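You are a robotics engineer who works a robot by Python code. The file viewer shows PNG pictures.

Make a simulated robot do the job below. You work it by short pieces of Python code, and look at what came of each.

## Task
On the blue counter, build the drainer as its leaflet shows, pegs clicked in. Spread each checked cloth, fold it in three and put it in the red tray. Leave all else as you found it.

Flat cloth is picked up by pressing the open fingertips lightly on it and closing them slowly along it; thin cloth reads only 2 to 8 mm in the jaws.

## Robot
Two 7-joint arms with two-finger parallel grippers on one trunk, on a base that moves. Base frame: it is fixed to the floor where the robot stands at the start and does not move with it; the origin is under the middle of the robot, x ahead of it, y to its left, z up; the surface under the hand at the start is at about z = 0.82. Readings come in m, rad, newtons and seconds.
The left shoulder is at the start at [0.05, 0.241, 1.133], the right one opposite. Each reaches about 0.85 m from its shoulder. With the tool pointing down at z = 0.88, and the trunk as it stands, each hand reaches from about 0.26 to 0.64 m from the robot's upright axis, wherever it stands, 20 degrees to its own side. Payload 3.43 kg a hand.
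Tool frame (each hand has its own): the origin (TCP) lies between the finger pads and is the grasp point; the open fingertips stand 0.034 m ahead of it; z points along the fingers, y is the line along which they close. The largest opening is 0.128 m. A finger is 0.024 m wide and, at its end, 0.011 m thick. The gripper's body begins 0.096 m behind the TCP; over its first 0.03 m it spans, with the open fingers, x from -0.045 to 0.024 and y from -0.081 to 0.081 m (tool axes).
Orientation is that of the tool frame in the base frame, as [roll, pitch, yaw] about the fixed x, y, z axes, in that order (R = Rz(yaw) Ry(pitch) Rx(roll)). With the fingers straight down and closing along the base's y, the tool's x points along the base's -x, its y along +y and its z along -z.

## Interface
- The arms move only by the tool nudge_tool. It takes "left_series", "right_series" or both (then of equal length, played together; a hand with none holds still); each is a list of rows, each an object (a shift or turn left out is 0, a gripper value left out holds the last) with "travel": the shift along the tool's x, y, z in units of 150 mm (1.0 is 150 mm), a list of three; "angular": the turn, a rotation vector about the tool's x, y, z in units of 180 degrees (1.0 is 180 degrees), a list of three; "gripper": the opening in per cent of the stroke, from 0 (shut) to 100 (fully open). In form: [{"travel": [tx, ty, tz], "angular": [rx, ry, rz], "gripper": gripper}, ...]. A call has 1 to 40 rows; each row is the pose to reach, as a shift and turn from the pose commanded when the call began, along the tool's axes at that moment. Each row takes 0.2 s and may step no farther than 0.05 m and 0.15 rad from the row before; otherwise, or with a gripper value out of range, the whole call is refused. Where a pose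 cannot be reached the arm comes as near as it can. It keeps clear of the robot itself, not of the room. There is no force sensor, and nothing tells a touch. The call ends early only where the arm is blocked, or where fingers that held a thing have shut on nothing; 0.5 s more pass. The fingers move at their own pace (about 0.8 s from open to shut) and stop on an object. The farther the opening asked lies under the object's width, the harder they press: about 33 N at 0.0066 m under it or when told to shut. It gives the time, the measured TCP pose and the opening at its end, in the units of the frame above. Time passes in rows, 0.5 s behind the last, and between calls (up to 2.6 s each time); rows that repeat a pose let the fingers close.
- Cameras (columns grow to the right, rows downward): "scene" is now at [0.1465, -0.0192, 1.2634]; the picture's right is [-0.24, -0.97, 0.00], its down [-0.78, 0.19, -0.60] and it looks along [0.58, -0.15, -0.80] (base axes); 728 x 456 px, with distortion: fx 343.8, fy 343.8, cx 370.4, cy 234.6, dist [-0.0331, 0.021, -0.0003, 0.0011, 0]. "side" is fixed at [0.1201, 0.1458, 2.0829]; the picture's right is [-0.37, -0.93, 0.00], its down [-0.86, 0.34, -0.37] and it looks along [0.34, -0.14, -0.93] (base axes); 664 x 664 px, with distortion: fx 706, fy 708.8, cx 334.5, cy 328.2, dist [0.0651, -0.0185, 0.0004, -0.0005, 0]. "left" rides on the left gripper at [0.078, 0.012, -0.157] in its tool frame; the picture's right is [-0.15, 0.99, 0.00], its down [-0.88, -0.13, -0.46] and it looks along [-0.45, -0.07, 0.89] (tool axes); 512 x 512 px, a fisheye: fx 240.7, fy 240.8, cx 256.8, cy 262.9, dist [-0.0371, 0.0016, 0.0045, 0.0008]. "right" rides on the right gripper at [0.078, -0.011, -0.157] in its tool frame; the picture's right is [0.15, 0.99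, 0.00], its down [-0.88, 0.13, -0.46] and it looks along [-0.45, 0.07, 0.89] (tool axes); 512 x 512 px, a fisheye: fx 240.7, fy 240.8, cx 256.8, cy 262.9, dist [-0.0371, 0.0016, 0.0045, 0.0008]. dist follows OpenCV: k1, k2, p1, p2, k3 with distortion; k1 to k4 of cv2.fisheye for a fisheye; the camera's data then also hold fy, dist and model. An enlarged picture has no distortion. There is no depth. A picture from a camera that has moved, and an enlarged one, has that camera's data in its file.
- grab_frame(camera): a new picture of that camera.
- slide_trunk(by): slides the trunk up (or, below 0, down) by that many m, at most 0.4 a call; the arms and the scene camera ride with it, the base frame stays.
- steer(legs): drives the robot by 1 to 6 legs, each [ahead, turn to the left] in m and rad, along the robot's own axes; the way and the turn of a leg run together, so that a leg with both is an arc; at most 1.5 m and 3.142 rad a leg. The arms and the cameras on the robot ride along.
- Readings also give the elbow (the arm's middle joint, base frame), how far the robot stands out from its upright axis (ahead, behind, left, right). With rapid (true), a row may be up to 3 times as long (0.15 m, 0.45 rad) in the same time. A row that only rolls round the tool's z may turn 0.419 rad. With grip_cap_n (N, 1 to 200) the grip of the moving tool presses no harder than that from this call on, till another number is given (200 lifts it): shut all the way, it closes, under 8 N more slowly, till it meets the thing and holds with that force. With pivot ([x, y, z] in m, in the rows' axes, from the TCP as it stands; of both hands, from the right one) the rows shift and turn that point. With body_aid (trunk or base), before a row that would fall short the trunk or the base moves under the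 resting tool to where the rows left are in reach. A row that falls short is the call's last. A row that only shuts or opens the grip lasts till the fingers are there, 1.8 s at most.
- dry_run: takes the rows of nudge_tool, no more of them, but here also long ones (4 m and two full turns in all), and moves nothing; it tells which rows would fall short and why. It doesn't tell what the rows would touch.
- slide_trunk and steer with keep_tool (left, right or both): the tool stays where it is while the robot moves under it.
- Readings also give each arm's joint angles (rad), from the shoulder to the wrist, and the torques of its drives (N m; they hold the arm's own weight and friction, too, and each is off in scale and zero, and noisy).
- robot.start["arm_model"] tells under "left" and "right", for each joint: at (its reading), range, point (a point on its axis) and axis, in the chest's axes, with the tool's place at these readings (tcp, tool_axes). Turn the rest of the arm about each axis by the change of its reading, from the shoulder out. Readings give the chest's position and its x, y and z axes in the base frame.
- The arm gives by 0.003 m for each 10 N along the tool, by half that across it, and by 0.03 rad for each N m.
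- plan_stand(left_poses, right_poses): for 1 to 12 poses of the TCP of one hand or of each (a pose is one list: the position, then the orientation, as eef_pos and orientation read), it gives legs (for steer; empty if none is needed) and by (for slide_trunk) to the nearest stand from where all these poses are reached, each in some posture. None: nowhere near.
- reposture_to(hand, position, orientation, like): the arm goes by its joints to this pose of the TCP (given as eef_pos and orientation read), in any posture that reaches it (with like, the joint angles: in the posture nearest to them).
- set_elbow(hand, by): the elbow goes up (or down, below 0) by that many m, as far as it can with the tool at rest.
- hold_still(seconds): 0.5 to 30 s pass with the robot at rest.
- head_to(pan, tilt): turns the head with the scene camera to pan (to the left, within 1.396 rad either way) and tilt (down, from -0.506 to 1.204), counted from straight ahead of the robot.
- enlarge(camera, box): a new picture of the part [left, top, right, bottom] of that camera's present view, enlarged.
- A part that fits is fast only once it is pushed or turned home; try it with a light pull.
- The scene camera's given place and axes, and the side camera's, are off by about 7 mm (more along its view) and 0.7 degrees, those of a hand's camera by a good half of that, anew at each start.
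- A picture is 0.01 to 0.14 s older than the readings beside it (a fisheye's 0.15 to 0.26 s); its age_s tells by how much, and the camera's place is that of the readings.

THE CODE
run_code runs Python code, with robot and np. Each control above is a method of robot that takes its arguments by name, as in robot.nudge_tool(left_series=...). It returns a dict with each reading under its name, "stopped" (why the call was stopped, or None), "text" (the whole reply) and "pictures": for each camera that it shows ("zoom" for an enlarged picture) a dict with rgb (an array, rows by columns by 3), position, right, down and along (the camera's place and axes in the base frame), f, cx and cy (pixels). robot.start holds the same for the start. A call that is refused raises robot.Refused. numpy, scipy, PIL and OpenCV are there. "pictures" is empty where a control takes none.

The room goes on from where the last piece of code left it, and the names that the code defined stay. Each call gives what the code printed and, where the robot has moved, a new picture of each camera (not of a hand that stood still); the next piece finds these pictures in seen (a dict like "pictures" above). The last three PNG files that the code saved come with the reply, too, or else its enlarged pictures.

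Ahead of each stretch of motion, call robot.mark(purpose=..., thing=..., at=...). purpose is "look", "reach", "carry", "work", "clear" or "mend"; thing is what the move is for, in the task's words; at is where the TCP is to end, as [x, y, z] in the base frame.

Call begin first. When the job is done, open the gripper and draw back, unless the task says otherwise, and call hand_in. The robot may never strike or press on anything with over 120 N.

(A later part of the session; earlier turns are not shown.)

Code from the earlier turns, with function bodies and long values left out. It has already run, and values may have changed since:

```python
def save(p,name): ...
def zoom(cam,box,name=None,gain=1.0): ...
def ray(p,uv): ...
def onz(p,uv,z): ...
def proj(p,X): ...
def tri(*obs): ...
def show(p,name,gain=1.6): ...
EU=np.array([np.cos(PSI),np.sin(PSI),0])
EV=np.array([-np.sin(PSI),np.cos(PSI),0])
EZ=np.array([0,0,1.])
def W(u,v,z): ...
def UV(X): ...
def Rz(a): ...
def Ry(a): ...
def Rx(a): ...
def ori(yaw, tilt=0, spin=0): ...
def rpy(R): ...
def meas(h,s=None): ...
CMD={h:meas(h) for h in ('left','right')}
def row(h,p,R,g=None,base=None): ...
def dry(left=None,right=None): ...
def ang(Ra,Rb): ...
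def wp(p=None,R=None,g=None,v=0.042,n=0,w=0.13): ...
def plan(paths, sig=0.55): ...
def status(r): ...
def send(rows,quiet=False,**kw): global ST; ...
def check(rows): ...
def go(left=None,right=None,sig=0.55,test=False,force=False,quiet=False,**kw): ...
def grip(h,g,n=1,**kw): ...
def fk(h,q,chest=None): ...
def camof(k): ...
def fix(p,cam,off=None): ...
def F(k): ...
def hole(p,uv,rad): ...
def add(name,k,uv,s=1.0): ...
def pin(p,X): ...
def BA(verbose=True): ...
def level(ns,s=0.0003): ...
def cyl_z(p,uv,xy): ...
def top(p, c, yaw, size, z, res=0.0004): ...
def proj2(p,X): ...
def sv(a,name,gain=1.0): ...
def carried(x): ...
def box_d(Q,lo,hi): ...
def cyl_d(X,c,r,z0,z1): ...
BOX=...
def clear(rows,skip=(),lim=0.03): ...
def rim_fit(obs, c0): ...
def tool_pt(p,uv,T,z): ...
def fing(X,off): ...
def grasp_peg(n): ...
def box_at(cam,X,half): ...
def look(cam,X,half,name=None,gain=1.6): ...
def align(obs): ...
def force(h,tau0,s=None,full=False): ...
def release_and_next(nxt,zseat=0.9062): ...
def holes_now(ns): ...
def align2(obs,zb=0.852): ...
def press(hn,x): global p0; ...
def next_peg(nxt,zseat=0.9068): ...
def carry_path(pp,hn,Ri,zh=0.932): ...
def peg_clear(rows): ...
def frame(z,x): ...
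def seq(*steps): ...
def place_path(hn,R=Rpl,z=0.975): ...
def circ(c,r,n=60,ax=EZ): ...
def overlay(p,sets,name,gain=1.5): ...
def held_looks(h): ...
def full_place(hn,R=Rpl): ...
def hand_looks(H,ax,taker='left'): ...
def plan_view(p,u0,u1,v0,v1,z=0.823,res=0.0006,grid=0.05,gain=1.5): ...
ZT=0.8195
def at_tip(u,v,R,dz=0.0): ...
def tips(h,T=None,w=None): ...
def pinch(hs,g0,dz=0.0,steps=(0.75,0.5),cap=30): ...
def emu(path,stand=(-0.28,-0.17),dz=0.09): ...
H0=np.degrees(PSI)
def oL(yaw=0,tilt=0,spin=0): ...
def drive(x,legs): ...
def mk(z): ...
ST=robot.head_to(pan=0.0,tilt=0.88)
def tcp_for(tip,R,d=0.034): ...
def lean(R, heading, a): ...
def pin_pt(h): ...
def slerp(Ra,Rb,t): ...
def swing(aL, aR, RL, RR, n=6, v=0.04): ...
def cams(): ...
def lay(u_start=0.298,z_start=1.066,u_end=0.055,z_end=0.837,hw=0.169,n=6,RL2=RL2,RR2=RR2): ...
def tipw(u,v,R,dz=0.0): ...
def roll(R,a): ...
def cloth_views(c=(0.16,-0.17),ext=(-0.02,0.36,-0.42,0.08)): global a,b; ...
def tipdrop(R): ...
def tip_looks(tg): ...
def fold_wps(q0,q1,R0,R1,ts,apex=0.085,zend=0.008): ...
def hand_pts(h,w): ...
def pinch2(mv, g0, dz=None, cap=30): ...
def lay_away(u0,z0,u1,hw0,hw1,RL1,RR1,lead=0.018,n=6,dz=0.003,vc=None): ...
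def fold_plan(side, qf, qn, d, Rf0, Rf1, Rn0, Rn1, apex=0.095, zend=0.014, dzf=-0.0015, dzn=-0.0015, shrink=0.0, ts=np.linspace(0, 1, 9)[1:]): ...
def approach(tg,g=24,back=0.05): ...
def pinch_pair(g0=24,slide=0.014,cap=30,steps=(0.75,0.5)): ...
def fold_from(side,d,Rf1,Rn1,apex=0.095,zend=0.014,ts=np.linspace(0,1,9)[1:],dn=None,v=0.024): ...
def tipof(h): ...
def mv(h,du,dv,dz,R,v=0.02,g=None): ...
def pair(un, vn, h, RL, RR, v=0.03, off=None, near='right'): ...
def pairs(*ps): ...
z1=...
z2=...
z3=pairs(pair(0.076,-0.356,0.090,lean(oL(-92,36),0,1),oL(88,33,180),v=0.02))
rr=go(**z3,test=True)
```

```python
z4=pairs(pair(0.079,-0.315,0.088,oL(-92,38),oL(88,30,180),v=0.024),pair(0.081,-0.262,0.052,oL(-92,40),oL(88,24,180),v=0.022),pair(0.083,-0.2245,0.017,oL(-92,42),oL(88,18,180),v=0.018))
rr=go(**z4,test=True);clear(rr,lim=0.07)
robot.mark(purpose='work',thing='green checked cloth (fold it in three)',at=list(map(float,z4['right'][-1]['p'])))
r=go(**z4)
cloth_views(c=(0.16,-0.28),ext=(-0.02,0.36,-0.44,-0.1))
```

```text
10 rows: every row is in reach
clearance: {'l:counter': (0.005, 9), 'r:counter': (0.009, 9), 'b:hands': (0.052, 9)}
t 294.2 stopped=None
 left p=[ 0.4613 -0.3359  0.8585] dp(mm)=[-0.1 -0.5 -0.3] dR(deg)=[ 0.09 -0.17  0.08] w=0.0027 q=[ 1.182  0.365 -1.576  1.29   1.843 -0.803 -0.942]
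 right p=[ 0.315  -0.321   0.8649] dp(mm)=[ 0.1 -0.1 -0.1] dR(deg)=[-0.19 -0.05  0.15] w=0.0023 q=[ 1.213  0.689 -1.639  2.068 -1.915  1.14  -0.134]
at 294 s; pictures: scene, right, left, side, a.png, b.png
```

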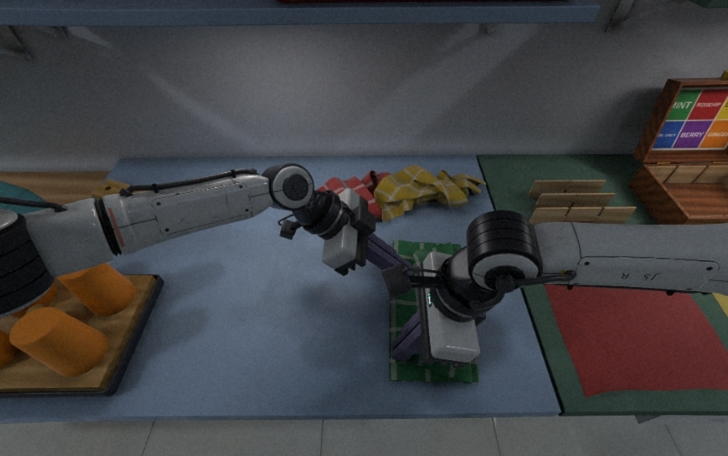

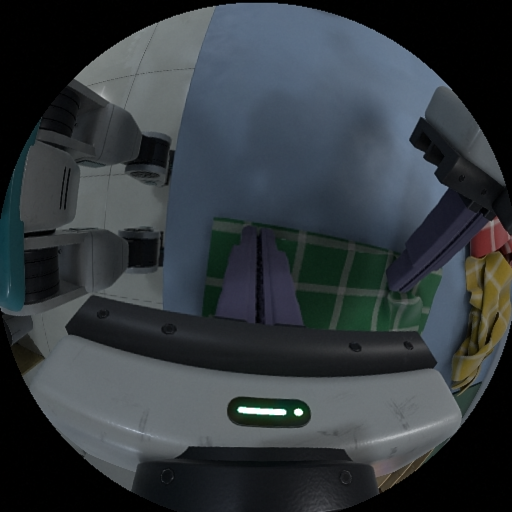

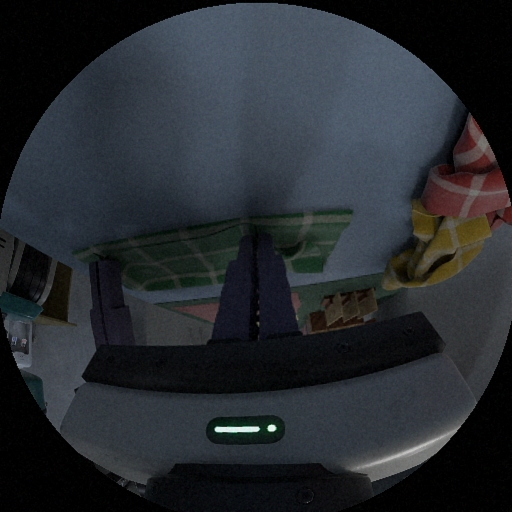

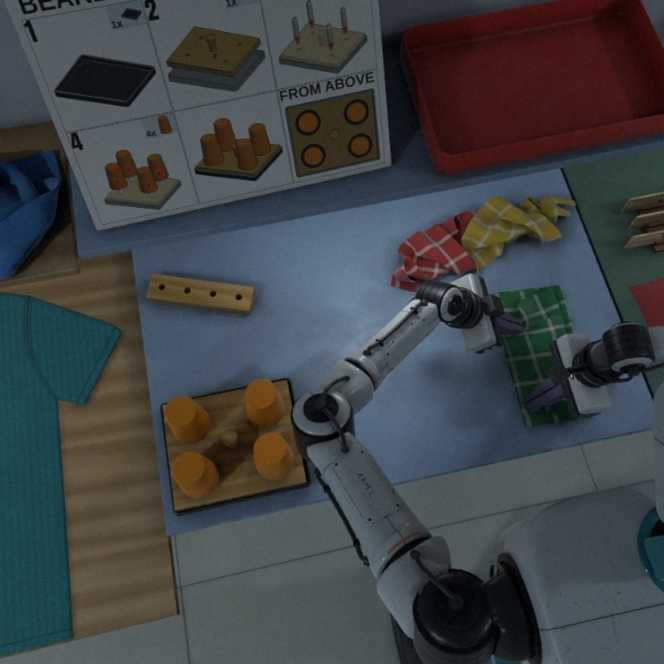

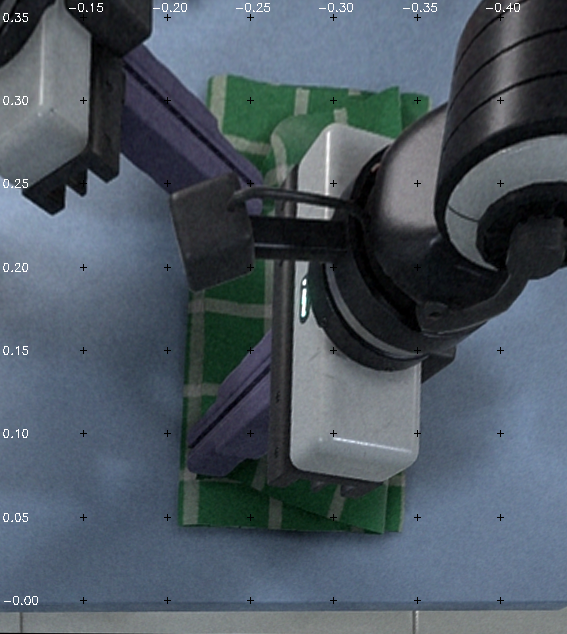

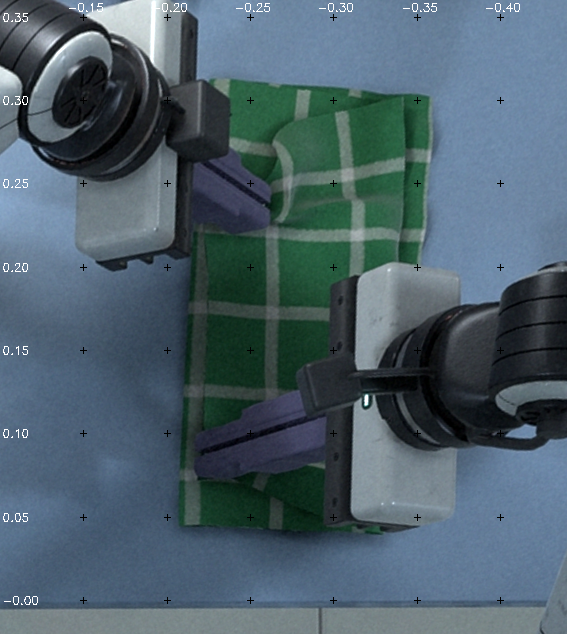

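```python
def release_pair(g=22,slide=0.013,dz=(0,0),up=None):
    pl,pr=pin_pt('left'),pin_pt('right');e=pl-pr;e[2]=0;e/=np.linalg.norm(e);rows={}
    for (h,s),d in zip((('left',1),('right',-1)),dz):
        p,R=CMD[h];q=p+d*EZ
        rows[h]=([(q,R,0)] if any(dz) else [])+[(q,R,g)]+[(q+s*e*slide*k,R,g) for k in (0.35,0.75,1.0)]
    return rows
def then(rows,mk,sig=0.55):
    old=dict(CMD)
    for h in rows: CMD[h]=rows[h][-1][:2]
    r2=plan(mk(),sig);CMD.update(old)
    return {h:rows[h]+r2[h] for h in rows}
rows=release_pair(dz=(0.0,-0.004))
allr=then(rows,lambda:{'left':[wp(CMD['left'][0]+0.025*EZ+0.005*EV,v=0.03),wp(CMD['left'][0]+0.06*EZ+0.06*EV)],
    'right':[wp(CMD['right'][0]+0.025*EZ,v=0.03),wp(CMD['right'][0]+0.07*EZ-0.10*EV-0.02*EU,oL(80,35,180))]})
print(check(allr));clear(allr,skip=('counter',),lim=0.06)
robot.mark(purpose='clear',thing='green checked cloth',at=list(map(float,allr['right'][-1][0])))
r=send(allr)
cloth_views(c=(0.16,-0.28),ext=(-0.02,0.36,-0.44,-0.1))
```

```text
every row is in reach
clearance: {'b:hands': (0.05, 3)}
t 297.9 stopped=None
 left p=[ 0.4832 -0.2804  0.9182] dp(mm)=[-0.2 -0.8 -0.6] dR(deg)=[ 0.09 -0.17  0.08] w=0.0287 q=[ 1.264  0.527 -1.511  1.401  1.908 -0.927 -0.96 ]
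 right p=[ 0.2668 -0.4127  0.9306] dp(mm)=[-0.1  0.3 -0.4] dR(deg)=[-0.05  0.19  0.16] w=0.0281 q=[ 1.143  1.332 -1.522  2.354 -1.635  0.824 -0.469]
at 298 s; pictures: scene, right, left, side, a.png, b.png
```

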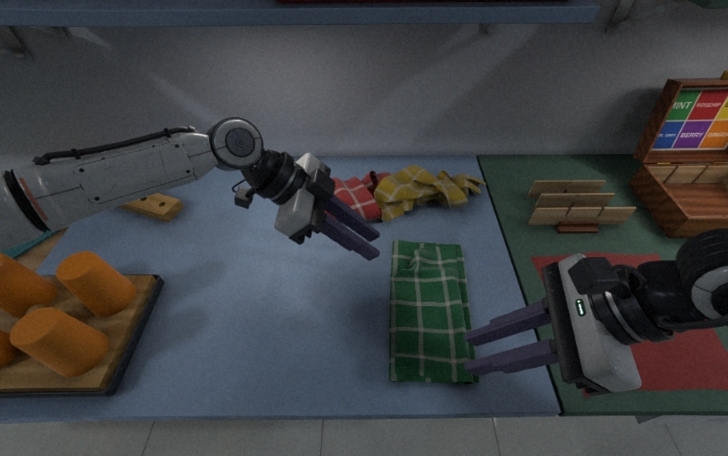

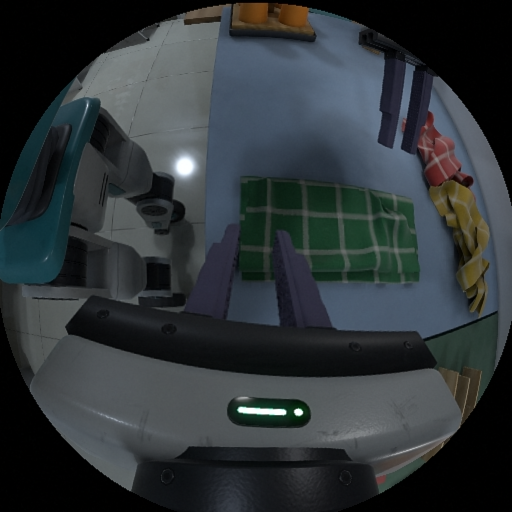

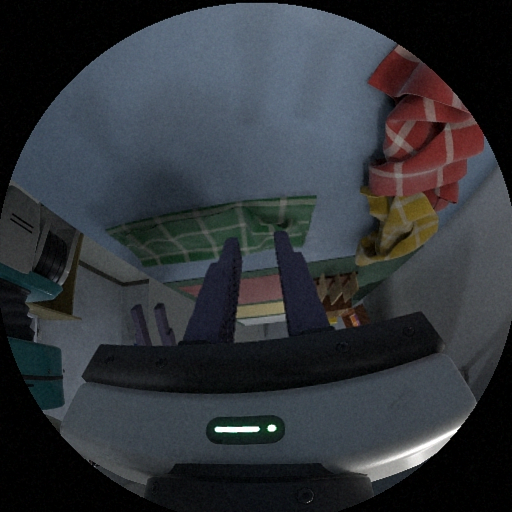

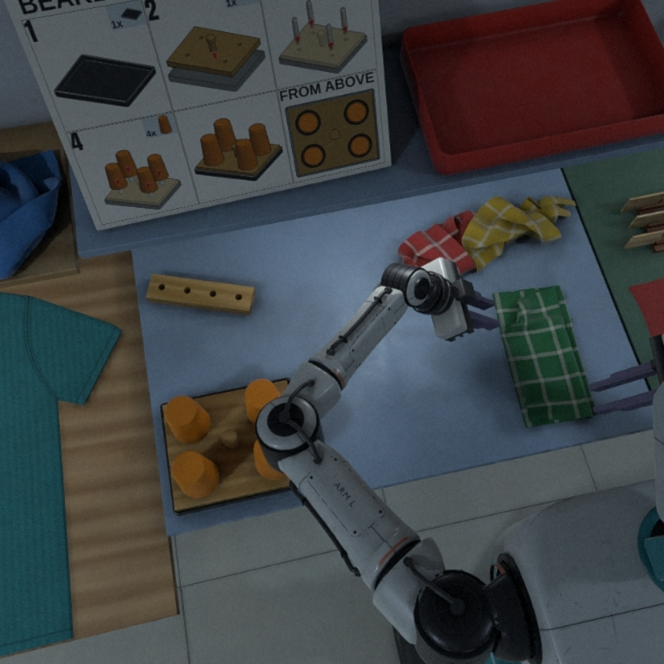

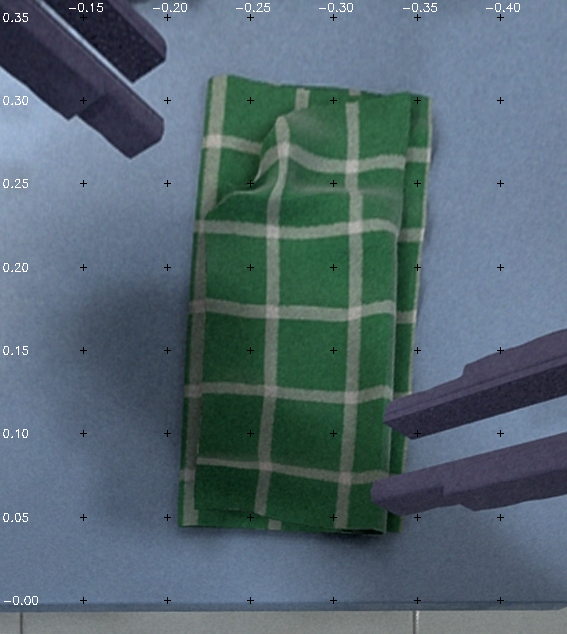

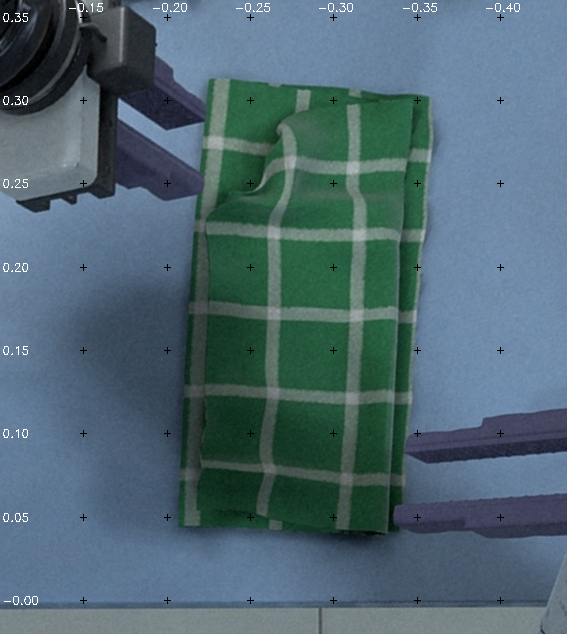

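```python
print(ST['text'][-900:])
for tilt in (50,55,60,65,70):
  for (u,v,z) in ((0.44,-0.37,1.525),(0.44,-0.37,1.49),(0.44,-0.125,1.245)):
    R=oL(0,tilt,180);p=W(u,v,z)-0.030*R[:,2]
    pre=oL(0,tilt,180)
    t=dry(right=[(W(0.05,-0.40,1.15),oL(45,55,180),None),(W(0.15,-0.40,1.3),pre,None),(p,R,None)])
    print(tilt,(u,v,z),t[:200])
```

```text
8, 0.731, 1.377]
left_gripper_width: 0.0287
left_joint angles: [1.264, 0.527, -1.511, 1.401, 1.908, -0.927, -0.96]
left_joint torques: [14.42, 0.23, 7.6, 1.44, 0.48, 0.34, -0.02]
left_elbow: [0.346, 0.12, 1.14]
right_eef_pos: [0.2668, -0.4127, 0.9306]
right_orientation: [-3.138, -0.609, 1.239]
right_gripper_width: 0.0281
right_joint angles: [1.143, 1.332, -1.522, 2.354, -1.635, 0.824, -0.469]
right_joint torques: [6.56, 4.2, 5.05, 2.69, 0.12, -0.62, 0.05]
right_elbow: [0.026, -0.758, 1.186]
left joints allow a turn about the tool's z of: [2.094, -4.363]
right joints allow a turn about the tool's z of: [3.491, -2.443]
trunk travel left (down, up): [-0.394, 0.007]
robot x, y, heading: [-0.023, -0.204, -0.153]
stands out: [0.58, 0.28, 0.44, 0.6]
chest position: [-0.0246, -0.2065, 1.2234]
chest axes: [[0.9879, -0.1548, 0.0], [0.1548, 0.9879, 0.0], [0.0, 0.0, 1.0]]
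head pan, tilt: [0.0, 0.88]
50 (0.44, -0.37, 1.525) right hand would fall short: row 1, 2, 3 (row 1: joint 4 at its end (1 is at the shoulder); short by 0.146 m and 0.454 rad; no clear posture reaches the last pose from here; it does with the base 0.2 
50 (0.44, -0.37, 1.49) right hand would fall short: row 1, 2, 3 (row 1: joint 4 at its end (1 is at the shoulder); short by 0.146 m and 0.454 rad; no clear posture reaches the last pose from here; it does with the base 0.1 
50 (0.44, -0.125, 1.245) right hand would fall short: row 1, 2, 3 (row 1: joint 4 at its end (1 is at the shoulder); short by 0.146 m and 0.454 rad; another posture of the arm reaches the last pose; with body_aid the robot lo
55 (0.44, -0.37, 1.525) right hand would fall short: row 1, 2, 3 (row 1: joint 4 at its end (1 is at the shoulder); short by 0.146 m and 0.454 rad; no clear posture reaches the last pose from here; it does with the base 0.2 
55 (0.44, -0.37, 1.49) right hand would fall short: row 1, 2, 3 (row 1: joint 4 at its end (1 is at the shoulder); short by 0.146 m and 0.454 rad; another posture of the arm reaches the last pose; with body_aid the robot lo
55 (0.44, -0.125, 1.245) right hand would fall short: row 1, 2, 3 (row 1: joint 4 at its end (1 is at the shoulder); short by 0.146 m and 0.454 rad; another posture of the arm reaches the last pose; with body_aid the robot lo
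60 (0.44, -0.37, 1.525) right hand would fall short: row 1, 2, 3 (row 1: joint 4 at its end (1 is at the shoulder); short by 0.146 m and 0.454 rad; another posture of the arm reaches the last pose; with body_aid the robot lo
60 (0.44, -0.37, 1.49) right hand would fall short: row 1, 2, 3 (row 1: joint 4 at its end (1 is at the shoulder); short by 0.146 m and 0.454 rad; another posture of the arm reaches the last pose; with body_aid the robot lo
60 (0.44, -0.125, 1.245) right hand would fall short: row 1, 2, 3 (row 1: joint 4 at its end (1 is at the shoulder); short by 0.146 m and 0.454 rad; another posture of the arm reaches the last pose; with body_aid the robot lo
65 (0.44, -0.37, 1.525) right hand would fall short: row 1, 2, 3 (row 1: joint 4 at its end (1 is at the shoulder); short by 0.146 m and 0.454 rad; another posture of the arm reaches the last pose; with body_aid the robot lo
65 (0.44, -0.37, 1.49) right hand would fall short: row 1, 2, 3 (row 1: joint 4 at its end (1 is at the shoulder); short by 0.146 m and 0.454 rad; another posture of the arm reaches the last pose; with body_aid the robot lo
65 (0.44, -0.125, 1.245) right hand would fall short: row 1, 2, 3 (row 1: joint 4 at its end (1 is at the shoulder); short by 0.146 m and 0.454 rad; another posture of the arm reaches the last pose; with body_aid the robot lo
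70 (0.44, -0.37, 1.525) right hand would fall short: row 1, 2, 3 (row 1: joint 4 at its end (1 is at the shoulder); short by 0.146 m and 0.454 rad; another posture of the arm reaches the last pose; with body_aid the robot lo
70 (0.44, -0.37, 1.49) right hand would fall short: row 1, 2, 3 (row 1: joint 4 at its end (1 is at the shoulder); short by 0.146 m and 0.454 rad; another posture of the arm reaches the last pose; with body_aid the robot lo
70 (0.44, -0.125, 1.245) right hand would fall short: row 1, 2, 3 (row 1: joint 4 at its end (1 is at the shoulder); short by 0.146 m and 0.454 rad; another posture of the arm reaches the last pose; with body_aid the robot lo
at 298 s; pictures: scene, side
```

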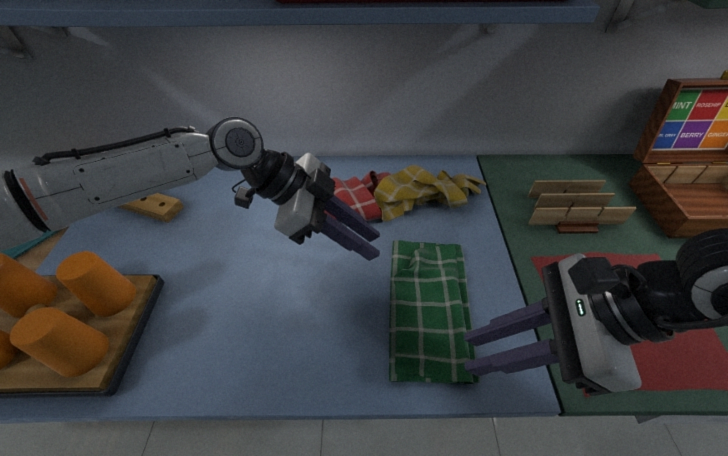

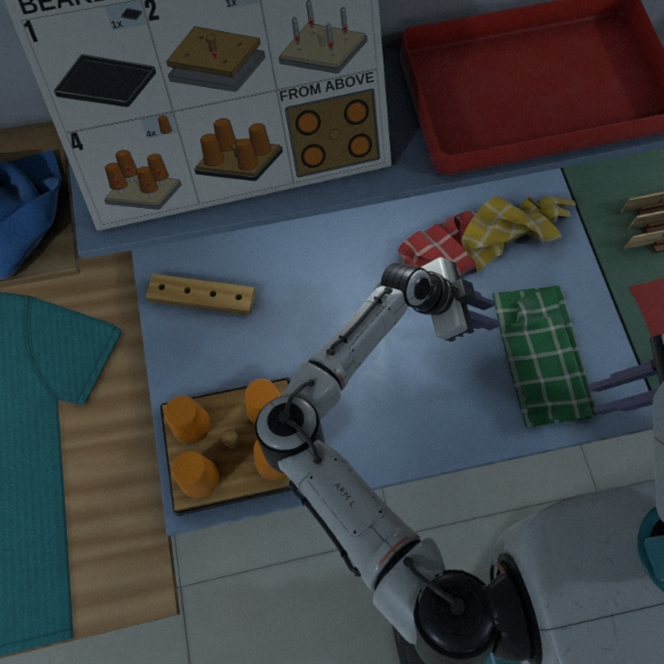

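```python
BOX['tray']=([0.34,-0.42,1.22],[0.565,-0.06,1.273])
def tp(u,v,z,R,g=None,v_=0.04): return wp(W(u,v,z)-0.030*R[:,2],R,g,v=v_)
def carry_path(u0,vs,tilt,ttop,ut=0.445):
    Rp=lean(oL(86.5,tilt,180),0,3.5)
    s0={'right':[wp(tipw(u0,vs,Rp)+0.04*EZ,Rp,40),wp(tipw(u0,vs,Rp))]}
    s1={'right':[tp(u0+0.05,vs,ZT+0.12,oL(84,tilt,180)),tp(0.19,vs-0.01,ZT+0.27,oL(72,tilt,180)),tp(0.21,-0.31,1.30,oL(52,tilt,180)),tp(0.24,-0.35,1.50,oL(25,ttop,180)),tp(0.32,-0.37,1.53,oL(8,ttop,180)),tp(ut,-0.375,1.53,oL(0,ttop,180))]}
    s2={'right':[tp(ut,-0.375,1.485,oL(0,ttop,180)),tp(ut,-0.25,1.365,oL(0,tilt,180)),tp(ut,-0.125,1.245,oL(0,tilt,180))]}
    return s0,s1,s2
for tilt,ttop in ((55,58),(55,62),(58,66),(60,70)):
    ss=carry_path(0.0615,-0.268,tilt,ttop)
    rr=seq(*ss);rr={'right':rr['right']};print(tilt,ttop,len(rr['right']),check(rr)[:330]);clear(rr,skip=('tray',),lim=0.05)
```

```text
55 58 43 right hand would fall short: row 28, 29, 30 (row 28: the arm is stretched; short by 0.013 m and 0.017 rad; another posture of the arm reaches the last pose; with body_aid the robot looks for a place from which the rows are in reach)
clearance: {'r:counter': (-0.002, 5), 'r:shelf': (0.01, 42), 'r:leaflet': (0.034, 42)}
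55 62 43 every row is in reach
clearance: {'r:counter': (-0.002, 5), 'r:shelf': (0.01, 42), 'r:leaflet': (0.034, 42)}
58 66 44 every row is in reach
clearance: {'r:counter': (-0.002, 6), 'r:shelf': (0.01, 43), 'r:leaflet': (0.034, 43)}
60 70 44 every row is in reach
clearance: {'r:counter': (-0.002, 6), 'r:shelf': (0.01, 43), 'r:leaflet': (0.035, 43)}
at 298 s; pictures: scene, side
```

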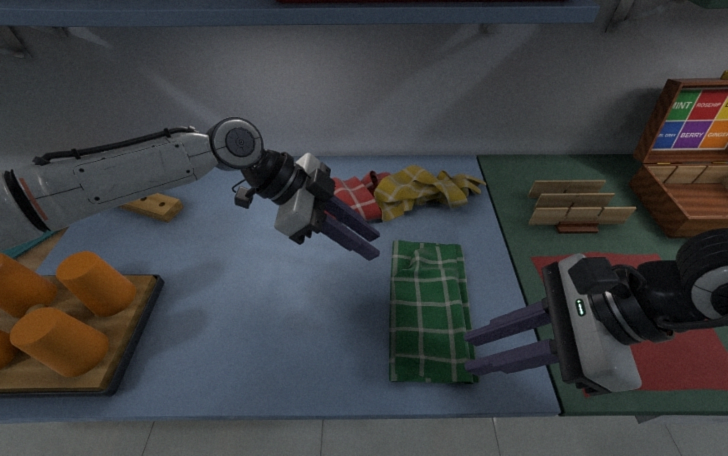

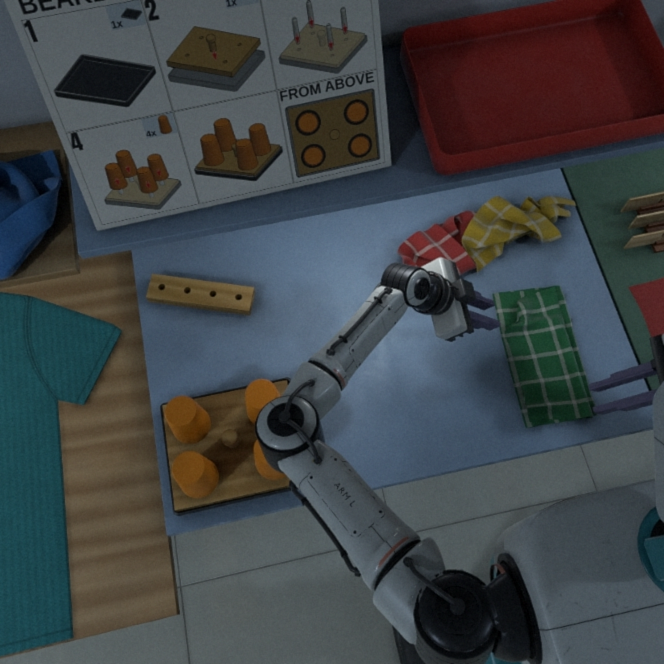

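```python
del BOX['tray']
BOX['rimF']=([0.338,-0.42,1.22],[0.352,-0.06,1.274]);BOX['rimL']=([0.338,-0.072,1.22],[0.565,-0.058,1.274]);BOX['rimR']=([0.338,-0.422,1.22],[0.565,-0.408,1.274])
Rp=lean(oL(86.5,55,180),0,3.5)
pp=tipw(0.0615,-0.268,Rp,-0.0005)
s0={'right':[wp(pp+0.035*EZ-0.01*EV,Rp,40),wp(pp+0.010*EZ,v=0.025),wp(pp,v=0.01)],
    'left':[wp(CMD['left'][0]+0.06*EV+0.02*EZ,oL(-85,35)),wp(),wp()]}
rr=go(**s0,test=True);clear(rr,lim=0.06)
robot.mark(purpose='reach',thing='folded green checked cloth',at=list(map(float,pp)))
tau0=list(ST['right_joint torques'])
r=go(**s0)
overlay(look('right',pp+0.034*Rp[:,2],70),[tips('right',(pp,Rp))],'a.png',1.6)
look('scene',W(0.06,-0.27,0.825),60,'b.png',1.7);look('left',W(0.06,-0.27,0.825),40,'c.png',2.0)
```

```text
7 rows: every row is in reach
clearance: {'r:counter': (-0.002, 6)}
t 299.6 stopped=None
 left p=[ 0.4928 -0.2207  0.9379] dp(mm)=[-0.  -0.3 -0.9] dR(deg)=[-0.14 -0.25 -0.05] w=0.0287 q=[ 1.372  0.677 -1.573  1.555  1.822 -0.955 -0.754]
 right p=[ 0.2822 -0.3703  0.8513] dp(mm)=[-0.6  0.3  2.2] dR(deg)=[ 0.36  0.12 -0.  ] w=0.0513 q=[ 0.813  1.175 -1.555  2.021 -1.051  0.433 -1.442]
at 300 s; pictures: scene, right, left, side, a.png, b.png, c.png
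```

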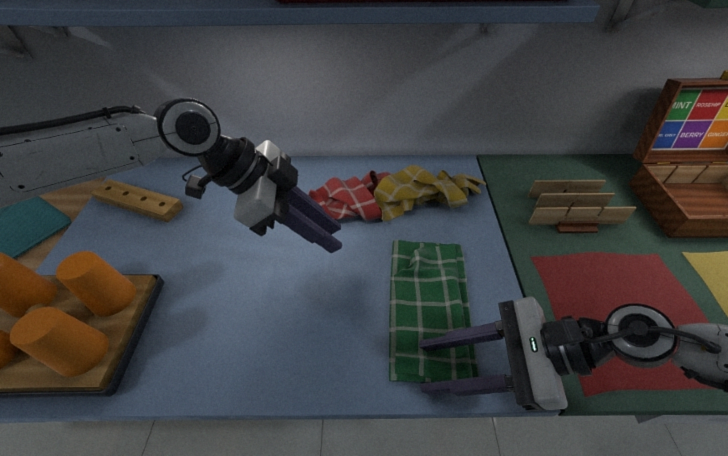

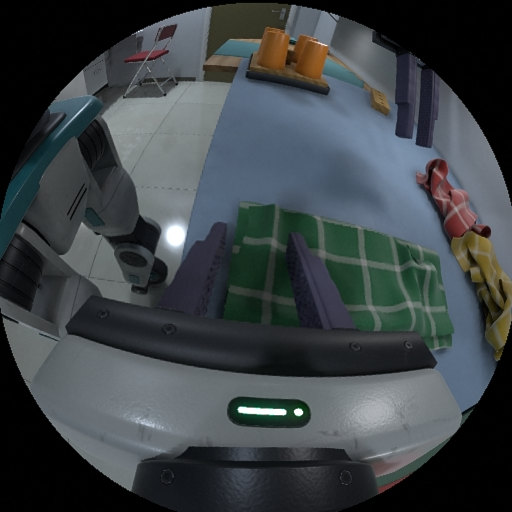

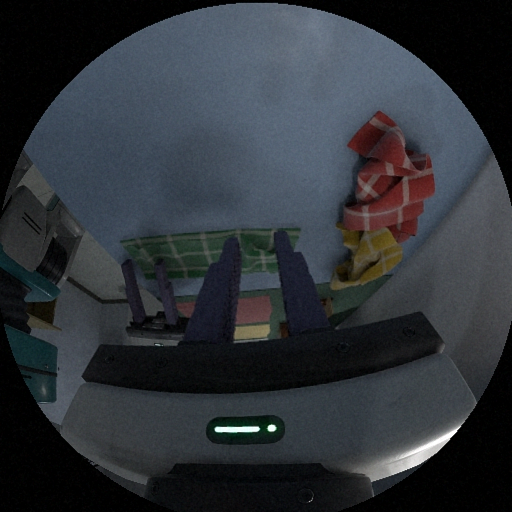

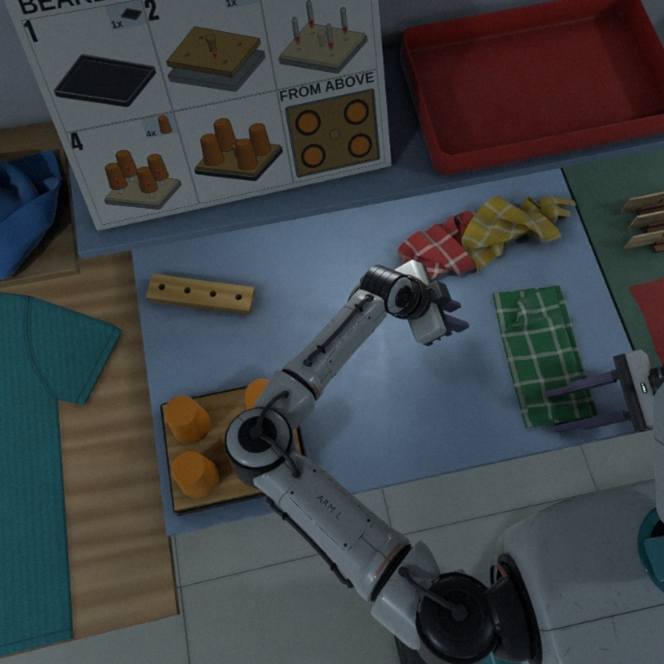

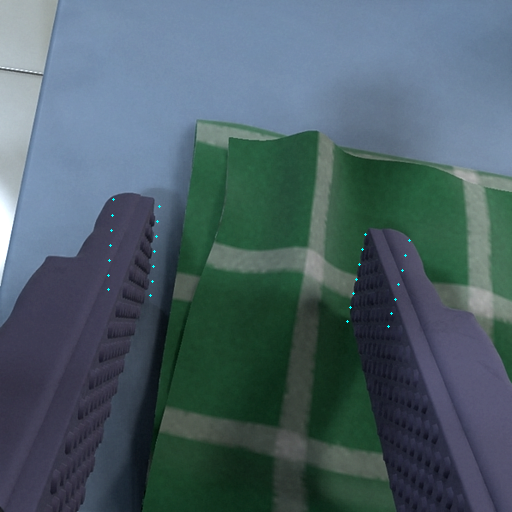

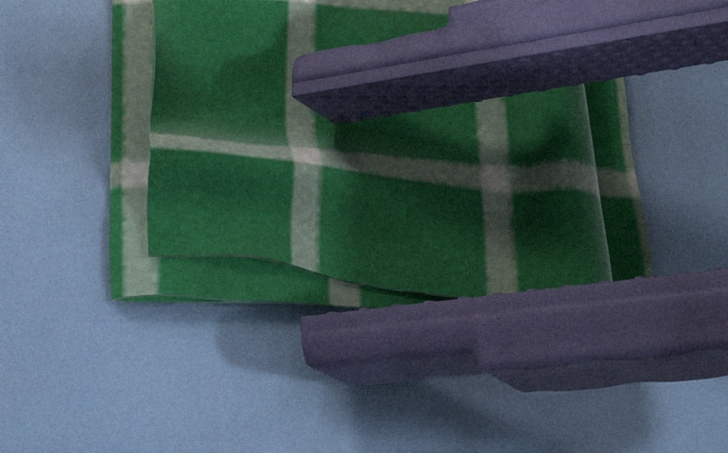

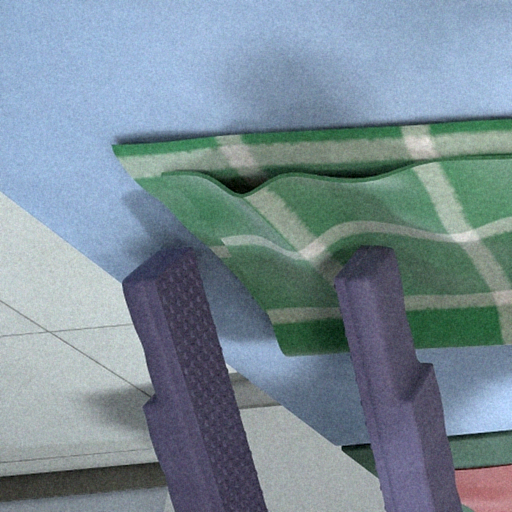

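```python
def scoop(h,e,g0=40,frac=0.85,cap=30,step=4.5):
    p,R=CMD[h];gs=list(np.arange(g0-step,11.9,-step));rows=[];prev=g0
    for g in gs:
        rows.append((p+e*frac*0.128*(g0-prev)/200+e*0.0003,R,float(g)));prev=g
    q=p+e*frac*0.128*(g0-prev)/200
    rows+=[(q+e*0.001,R,0),(q+e*0.003,R,0)]+[(q+e*0.004,R,0)]*3
    return send({h:rows},grip_cap_n=cap)
es=Rz(H0-3.5)[:,0]
robot.mark(purpose='reach',thing='folded green checked cloth',at=list(map(float,pp+0.018*es)))
r=scoop('right',es)
look('right',pin_pt('right'),70,'a.png',1.6)
look('scene',W(0.07,-0.27,0.825),60,'b.png',1.7);look('left',W(0.07,-0.27,0.825),40,'c.png',2.0)
```

```text
t 302.5 stopped=None
 left p=[ 0.4925 -0.2206  0.9381] dp(mm)=[-0.3 -0.2 -0.7] dR(deg)=[-0.13 -0.16 -0.12] w=0.0287 q=[ 1.372  0.677 -1.573  1.557  1.822 -0.955 -0.752]
 right p=[ 0.3003 -0.3731  0.8516] dp(mm)=[-0.7  1.6  2.5] dR(deg)=[ 0.21 -0.19  0.1 ] w=0.0074 q=[ 0.826  1.143 -1.529  1.97  -1.031  0.468 -1.447]
at 302 s; pictures: scene, right, side, a.png, b.png, c.png
```

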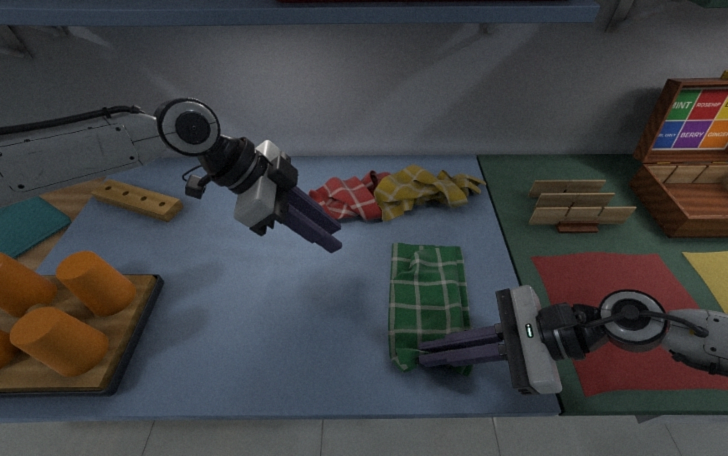

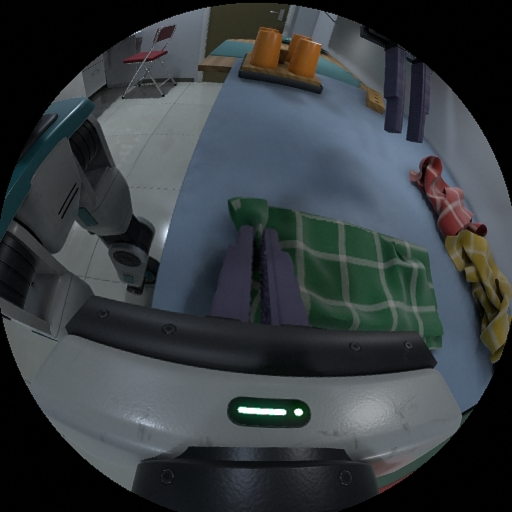

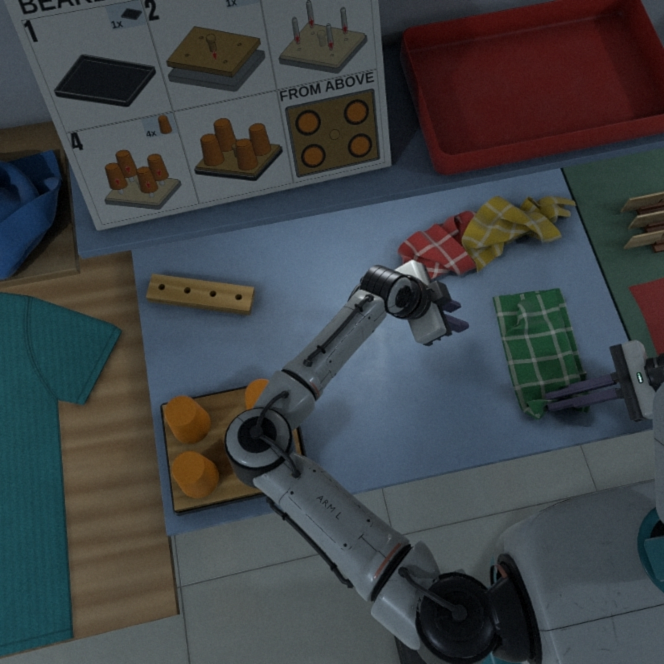

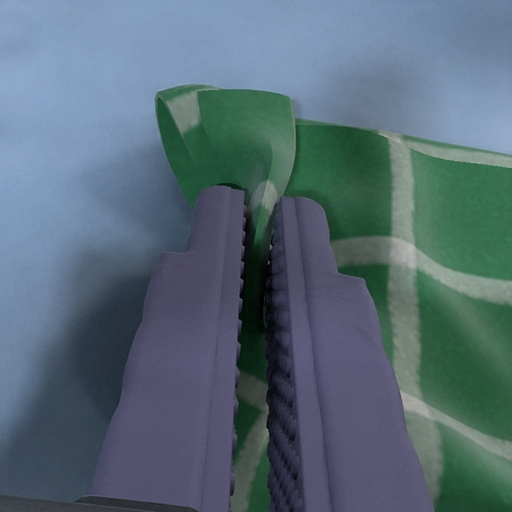

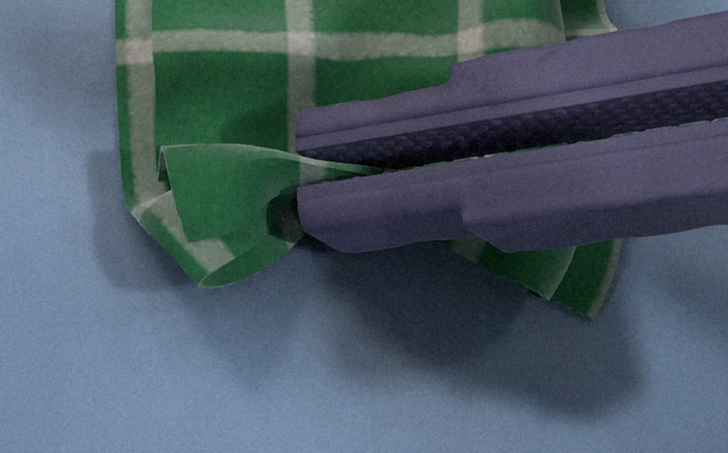

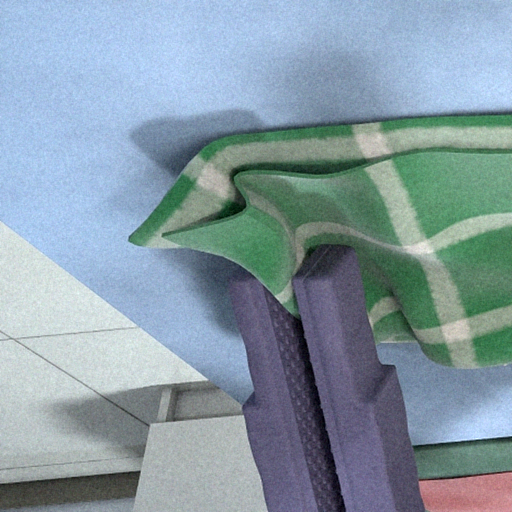

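```python
t0=UV(tipof('right'));print(t0)
s1={'right':[tp(t0[0]+0.012,t0[1],ZT+0.06,oL(86,55,180),v_=0.025),tp(t0[0]+0.06,t0[1]-0.003,ZT+0.17,oL(85,55,180),v_=0.03),tp(0.19,-0.275,ZT+0.25,oL(84,55,180),v_=0.03),tp(0.20,-0.28,ZT+0.31,oL(78,55,180),v_=0.03)]}
rr=go(**s1,test=True);clear(rr,skip=('counter',),lim=0.06)
robot.mark(purpose='carry',thing='folded green checked cloth',at=list(map(float,s1['right'][-1]['p'])))
r=go(**s1,sig=0.8)
look('scene',W(0.2,-0.28,0.99),130,'a.png',1.7);look('left',W(0.2,-0.28,0.95),90,'b.png',2.0);look('side',W(0.2,-0.28,0.95),80,'c.png',1.6)
```

```text
[ 0.08   -0.2646  0.8321]
13 rows: every row is in reach
clearance: {}
t 305.5 stopped=None
 left p=[ 0.4929 -0.2207  0.938 ] dp(mm)=[ 0.1 -0.3 -0.8] dR(deg)=[-0.13 -0.16 -0.  ] w=0.0287 q=[ 1.375  0.679 -1.571  1.559  1.824 -0.958 -0.75 ]
 right p=[ 0.4146 -0.4077  1.1466] dp(mm)=[-0.   0.2 -0.1] dR(deg)=[-0.3  -0.15 -0.09] w=0.0065 q=[ 1.546  1.124 -1.339  1.902 -0.949  0.979 -0.696]
at 307 s; pictures: scene, right, side, a.png, b.png, c.png
```

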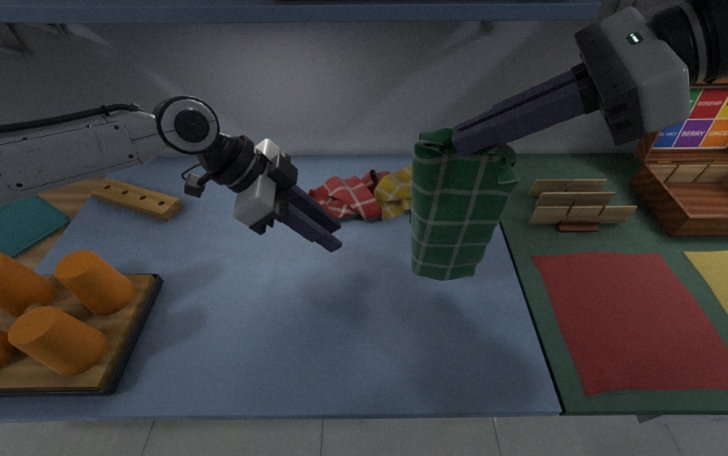

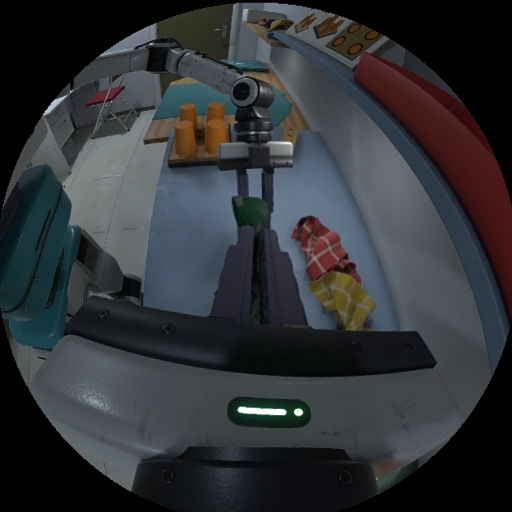

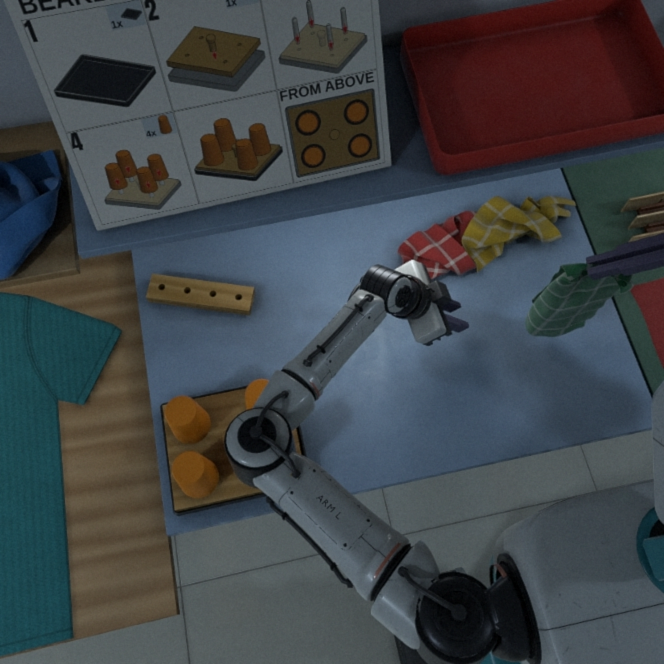

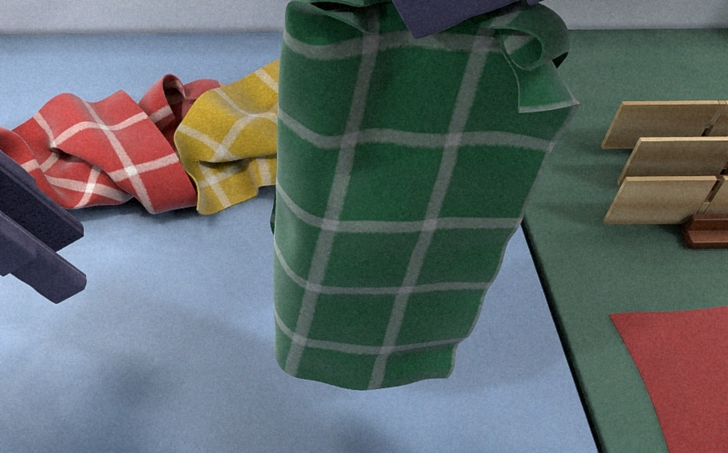

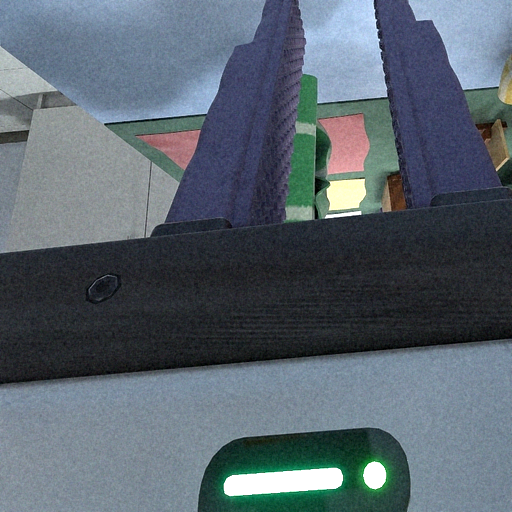

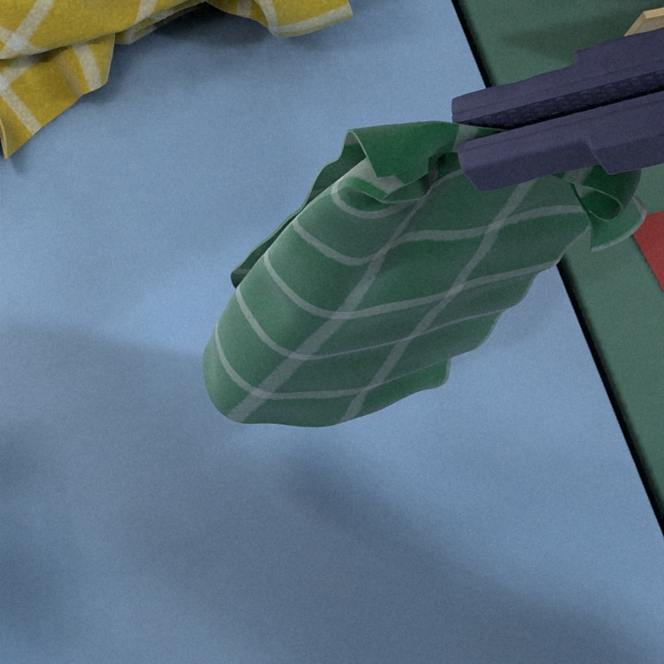

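```python
a=look('scene',W(0.21,-0.24,0.93),62,'a.png',1.9);b=look('side',W(0.21,-0.24,0.93),50,'b.png',1.8);c=look('left',W(0.21,-0.23,0.93),42,'c.png',2.4)
```

```text
at 307 s; pictures: a.png, b.png, c.png
```

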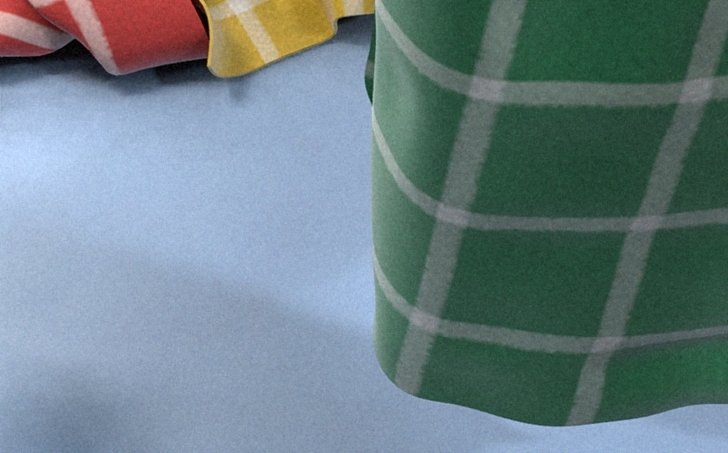

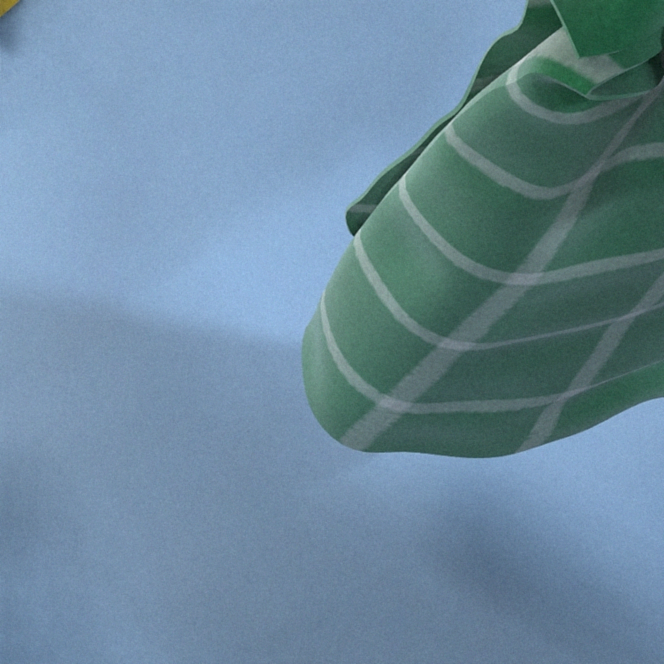

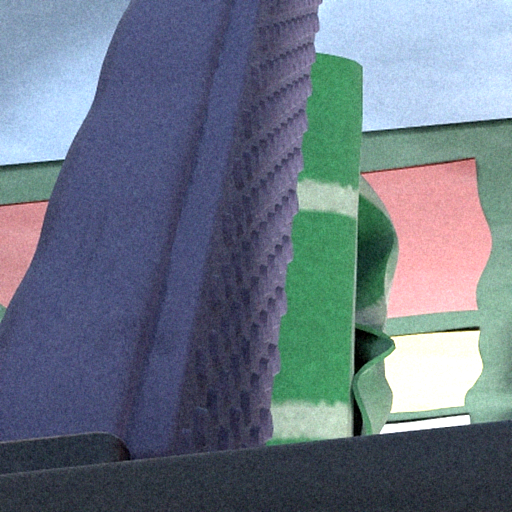

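```python
X,e=tri((a,(366,80)),(b,(347,222)),(c,(392,342)));print('tuck',UV(X),e)
X,e=tri((a,(378,358)),(b,(305,385)),(c,(335,56)));print('A bottom',UV(X),e)
X,e=tri((a,(376,265)),(b,(324,300)),(c,(345,198)));print('A stripe1',UV(X),e)
X,e=tri((a,(455,215)),(b,(455,345)));print('cross2',UV(X),e)
X,e=tri((a,(425,320)),(b,(397,405)));print('cross1',UV(X),e)
X,e=tri((a,(603,345)),(b,(563,398)));print('cross1b',UV(X),e)
print(UV(tipof('left')),UV(tipof('right')))
```

```text
tuck [ 0.2344 -0.2422  0.954 ] [0.0051, 0.0038, 0.003]
A bottom [ 0.2181 -0.2512  0.8717] [0.0081, 0.0018, 0.0096]
A stripe1 [ 0.2224 -0.2474  0.9115] [0.0087, 0.0036, 0.0056]
cross2 [ 0.1904 -0.2588  0.9593] [0.0003, 0.0003]
cross1 [ 0.1928 -0.2568  0.912 ] [0.0001, 0.0001]
cross1b [ 0.1876 -0.3038  0.9065] [0.0006, 0.0006]
[ 0.2441 -0.1237  0.9142] [ 0.2    -0.28    1.1295]
at 307 s; pictures: none, as the robot has not moved
```

```python
RL=oL(-98,54)
s={'left':[tp(0.213,-0.205,0.905,RL,40),tp(0.206,-0.268,0.893,RL,v_=0.025)]}
rr=go(**s,test=True);clear(rr,lim=0.06)
robot.mark(purpose='mend',thing='tucked corner of the green checked cloth',at=list(map(float,s['left'][-1]['p'])))
r=go(**s)
r=grip('left',0,2,grip_cap_n=12)
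s={'left':[tp(0.15,-0.262,0.902,lean(oL(-96,54),0,-3),v_=0.03),tp(0.095,-0.255,0.925,oL(-94,54),v_=0.03)]}
rr=go(**s,test=True);clear(rr,lim=0.06)
r=go(**s)
a=look('scene',W(0.15,-0.26,0.97),110,'a.png',1.9);b=look('side',W(0.15,-0.26,0.95),70,'b.png',1.8);c=look('left',W(0.16,-0.26,0.93),80,'c.png',2.4)
```

```text
8 rows: every row is in reach
clearance: {}
t 309.2 stopped=None
 left p=[ 0.4383 -0.3518  0.9091] dp(mm)=[-0.1 -0.9 -1.5] dR(deg)=[0.1  0.03 0.2 ] w=0.0517 q=[ 1.121  0.4   -1.435  1.333  2.023 -0.86  -1.159]
 right p=[ 0.4148 -0.4077  1.1461] dp(mm)=[ 0.2  0.2 -0.6] dR(deg)=[-0.18 -0.16 -0.05] w=0.0065 q=[ 1.541  1.126 -1.34   1.904 -0.951  0.972 -0.703]
t 313.2 stopped=None
 left p=[ 0.4385 -0.3513  0.9098] dp(mm)=[ 0.1 -0.4 -0.8] dR(deg)=[0.1  0.03 0.26] w=0.0029 q=[ 1.121  0.401 -1.433  1.335  2.023 -0.862 -1.157]
 right p=[ 0.4148 -0.4077  1.146 ] dp(mm)=[ 0.2  0.2 -0.7] dR(deg)=[-0.18 -0.16 -0.05] w=0.0065 q=[ 1.539  1.126 -1.34   1.904 -0.951  0.972 -0.703]
6 rows: every row is in reach
clearance: {}
t 315.2 stopped=None
 left p=[ 0.3291 -0.3214  0.9421] dp(mm)=[-0.1 -1.3 -0.5] dR(deg)=[ 0.01 -0.06  0.13] w=0.0029 q=[ 1.222  0.654 -1.639  1.948  1.695 -0.553 -0.613]
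 right p=[ 0.4147 -0.4077  1.1459] dp(mm)=[ 0.1  0.2 -0.8] dR(deg)=[-0.17 -0.13  0.  ] w=0.0065 q=[ 1.539  1.126 -1.342  1.904 -0.951  0.972 -0.703]
at 316 s; pictures: scene, left, side, a.png, b.png, c.png
```

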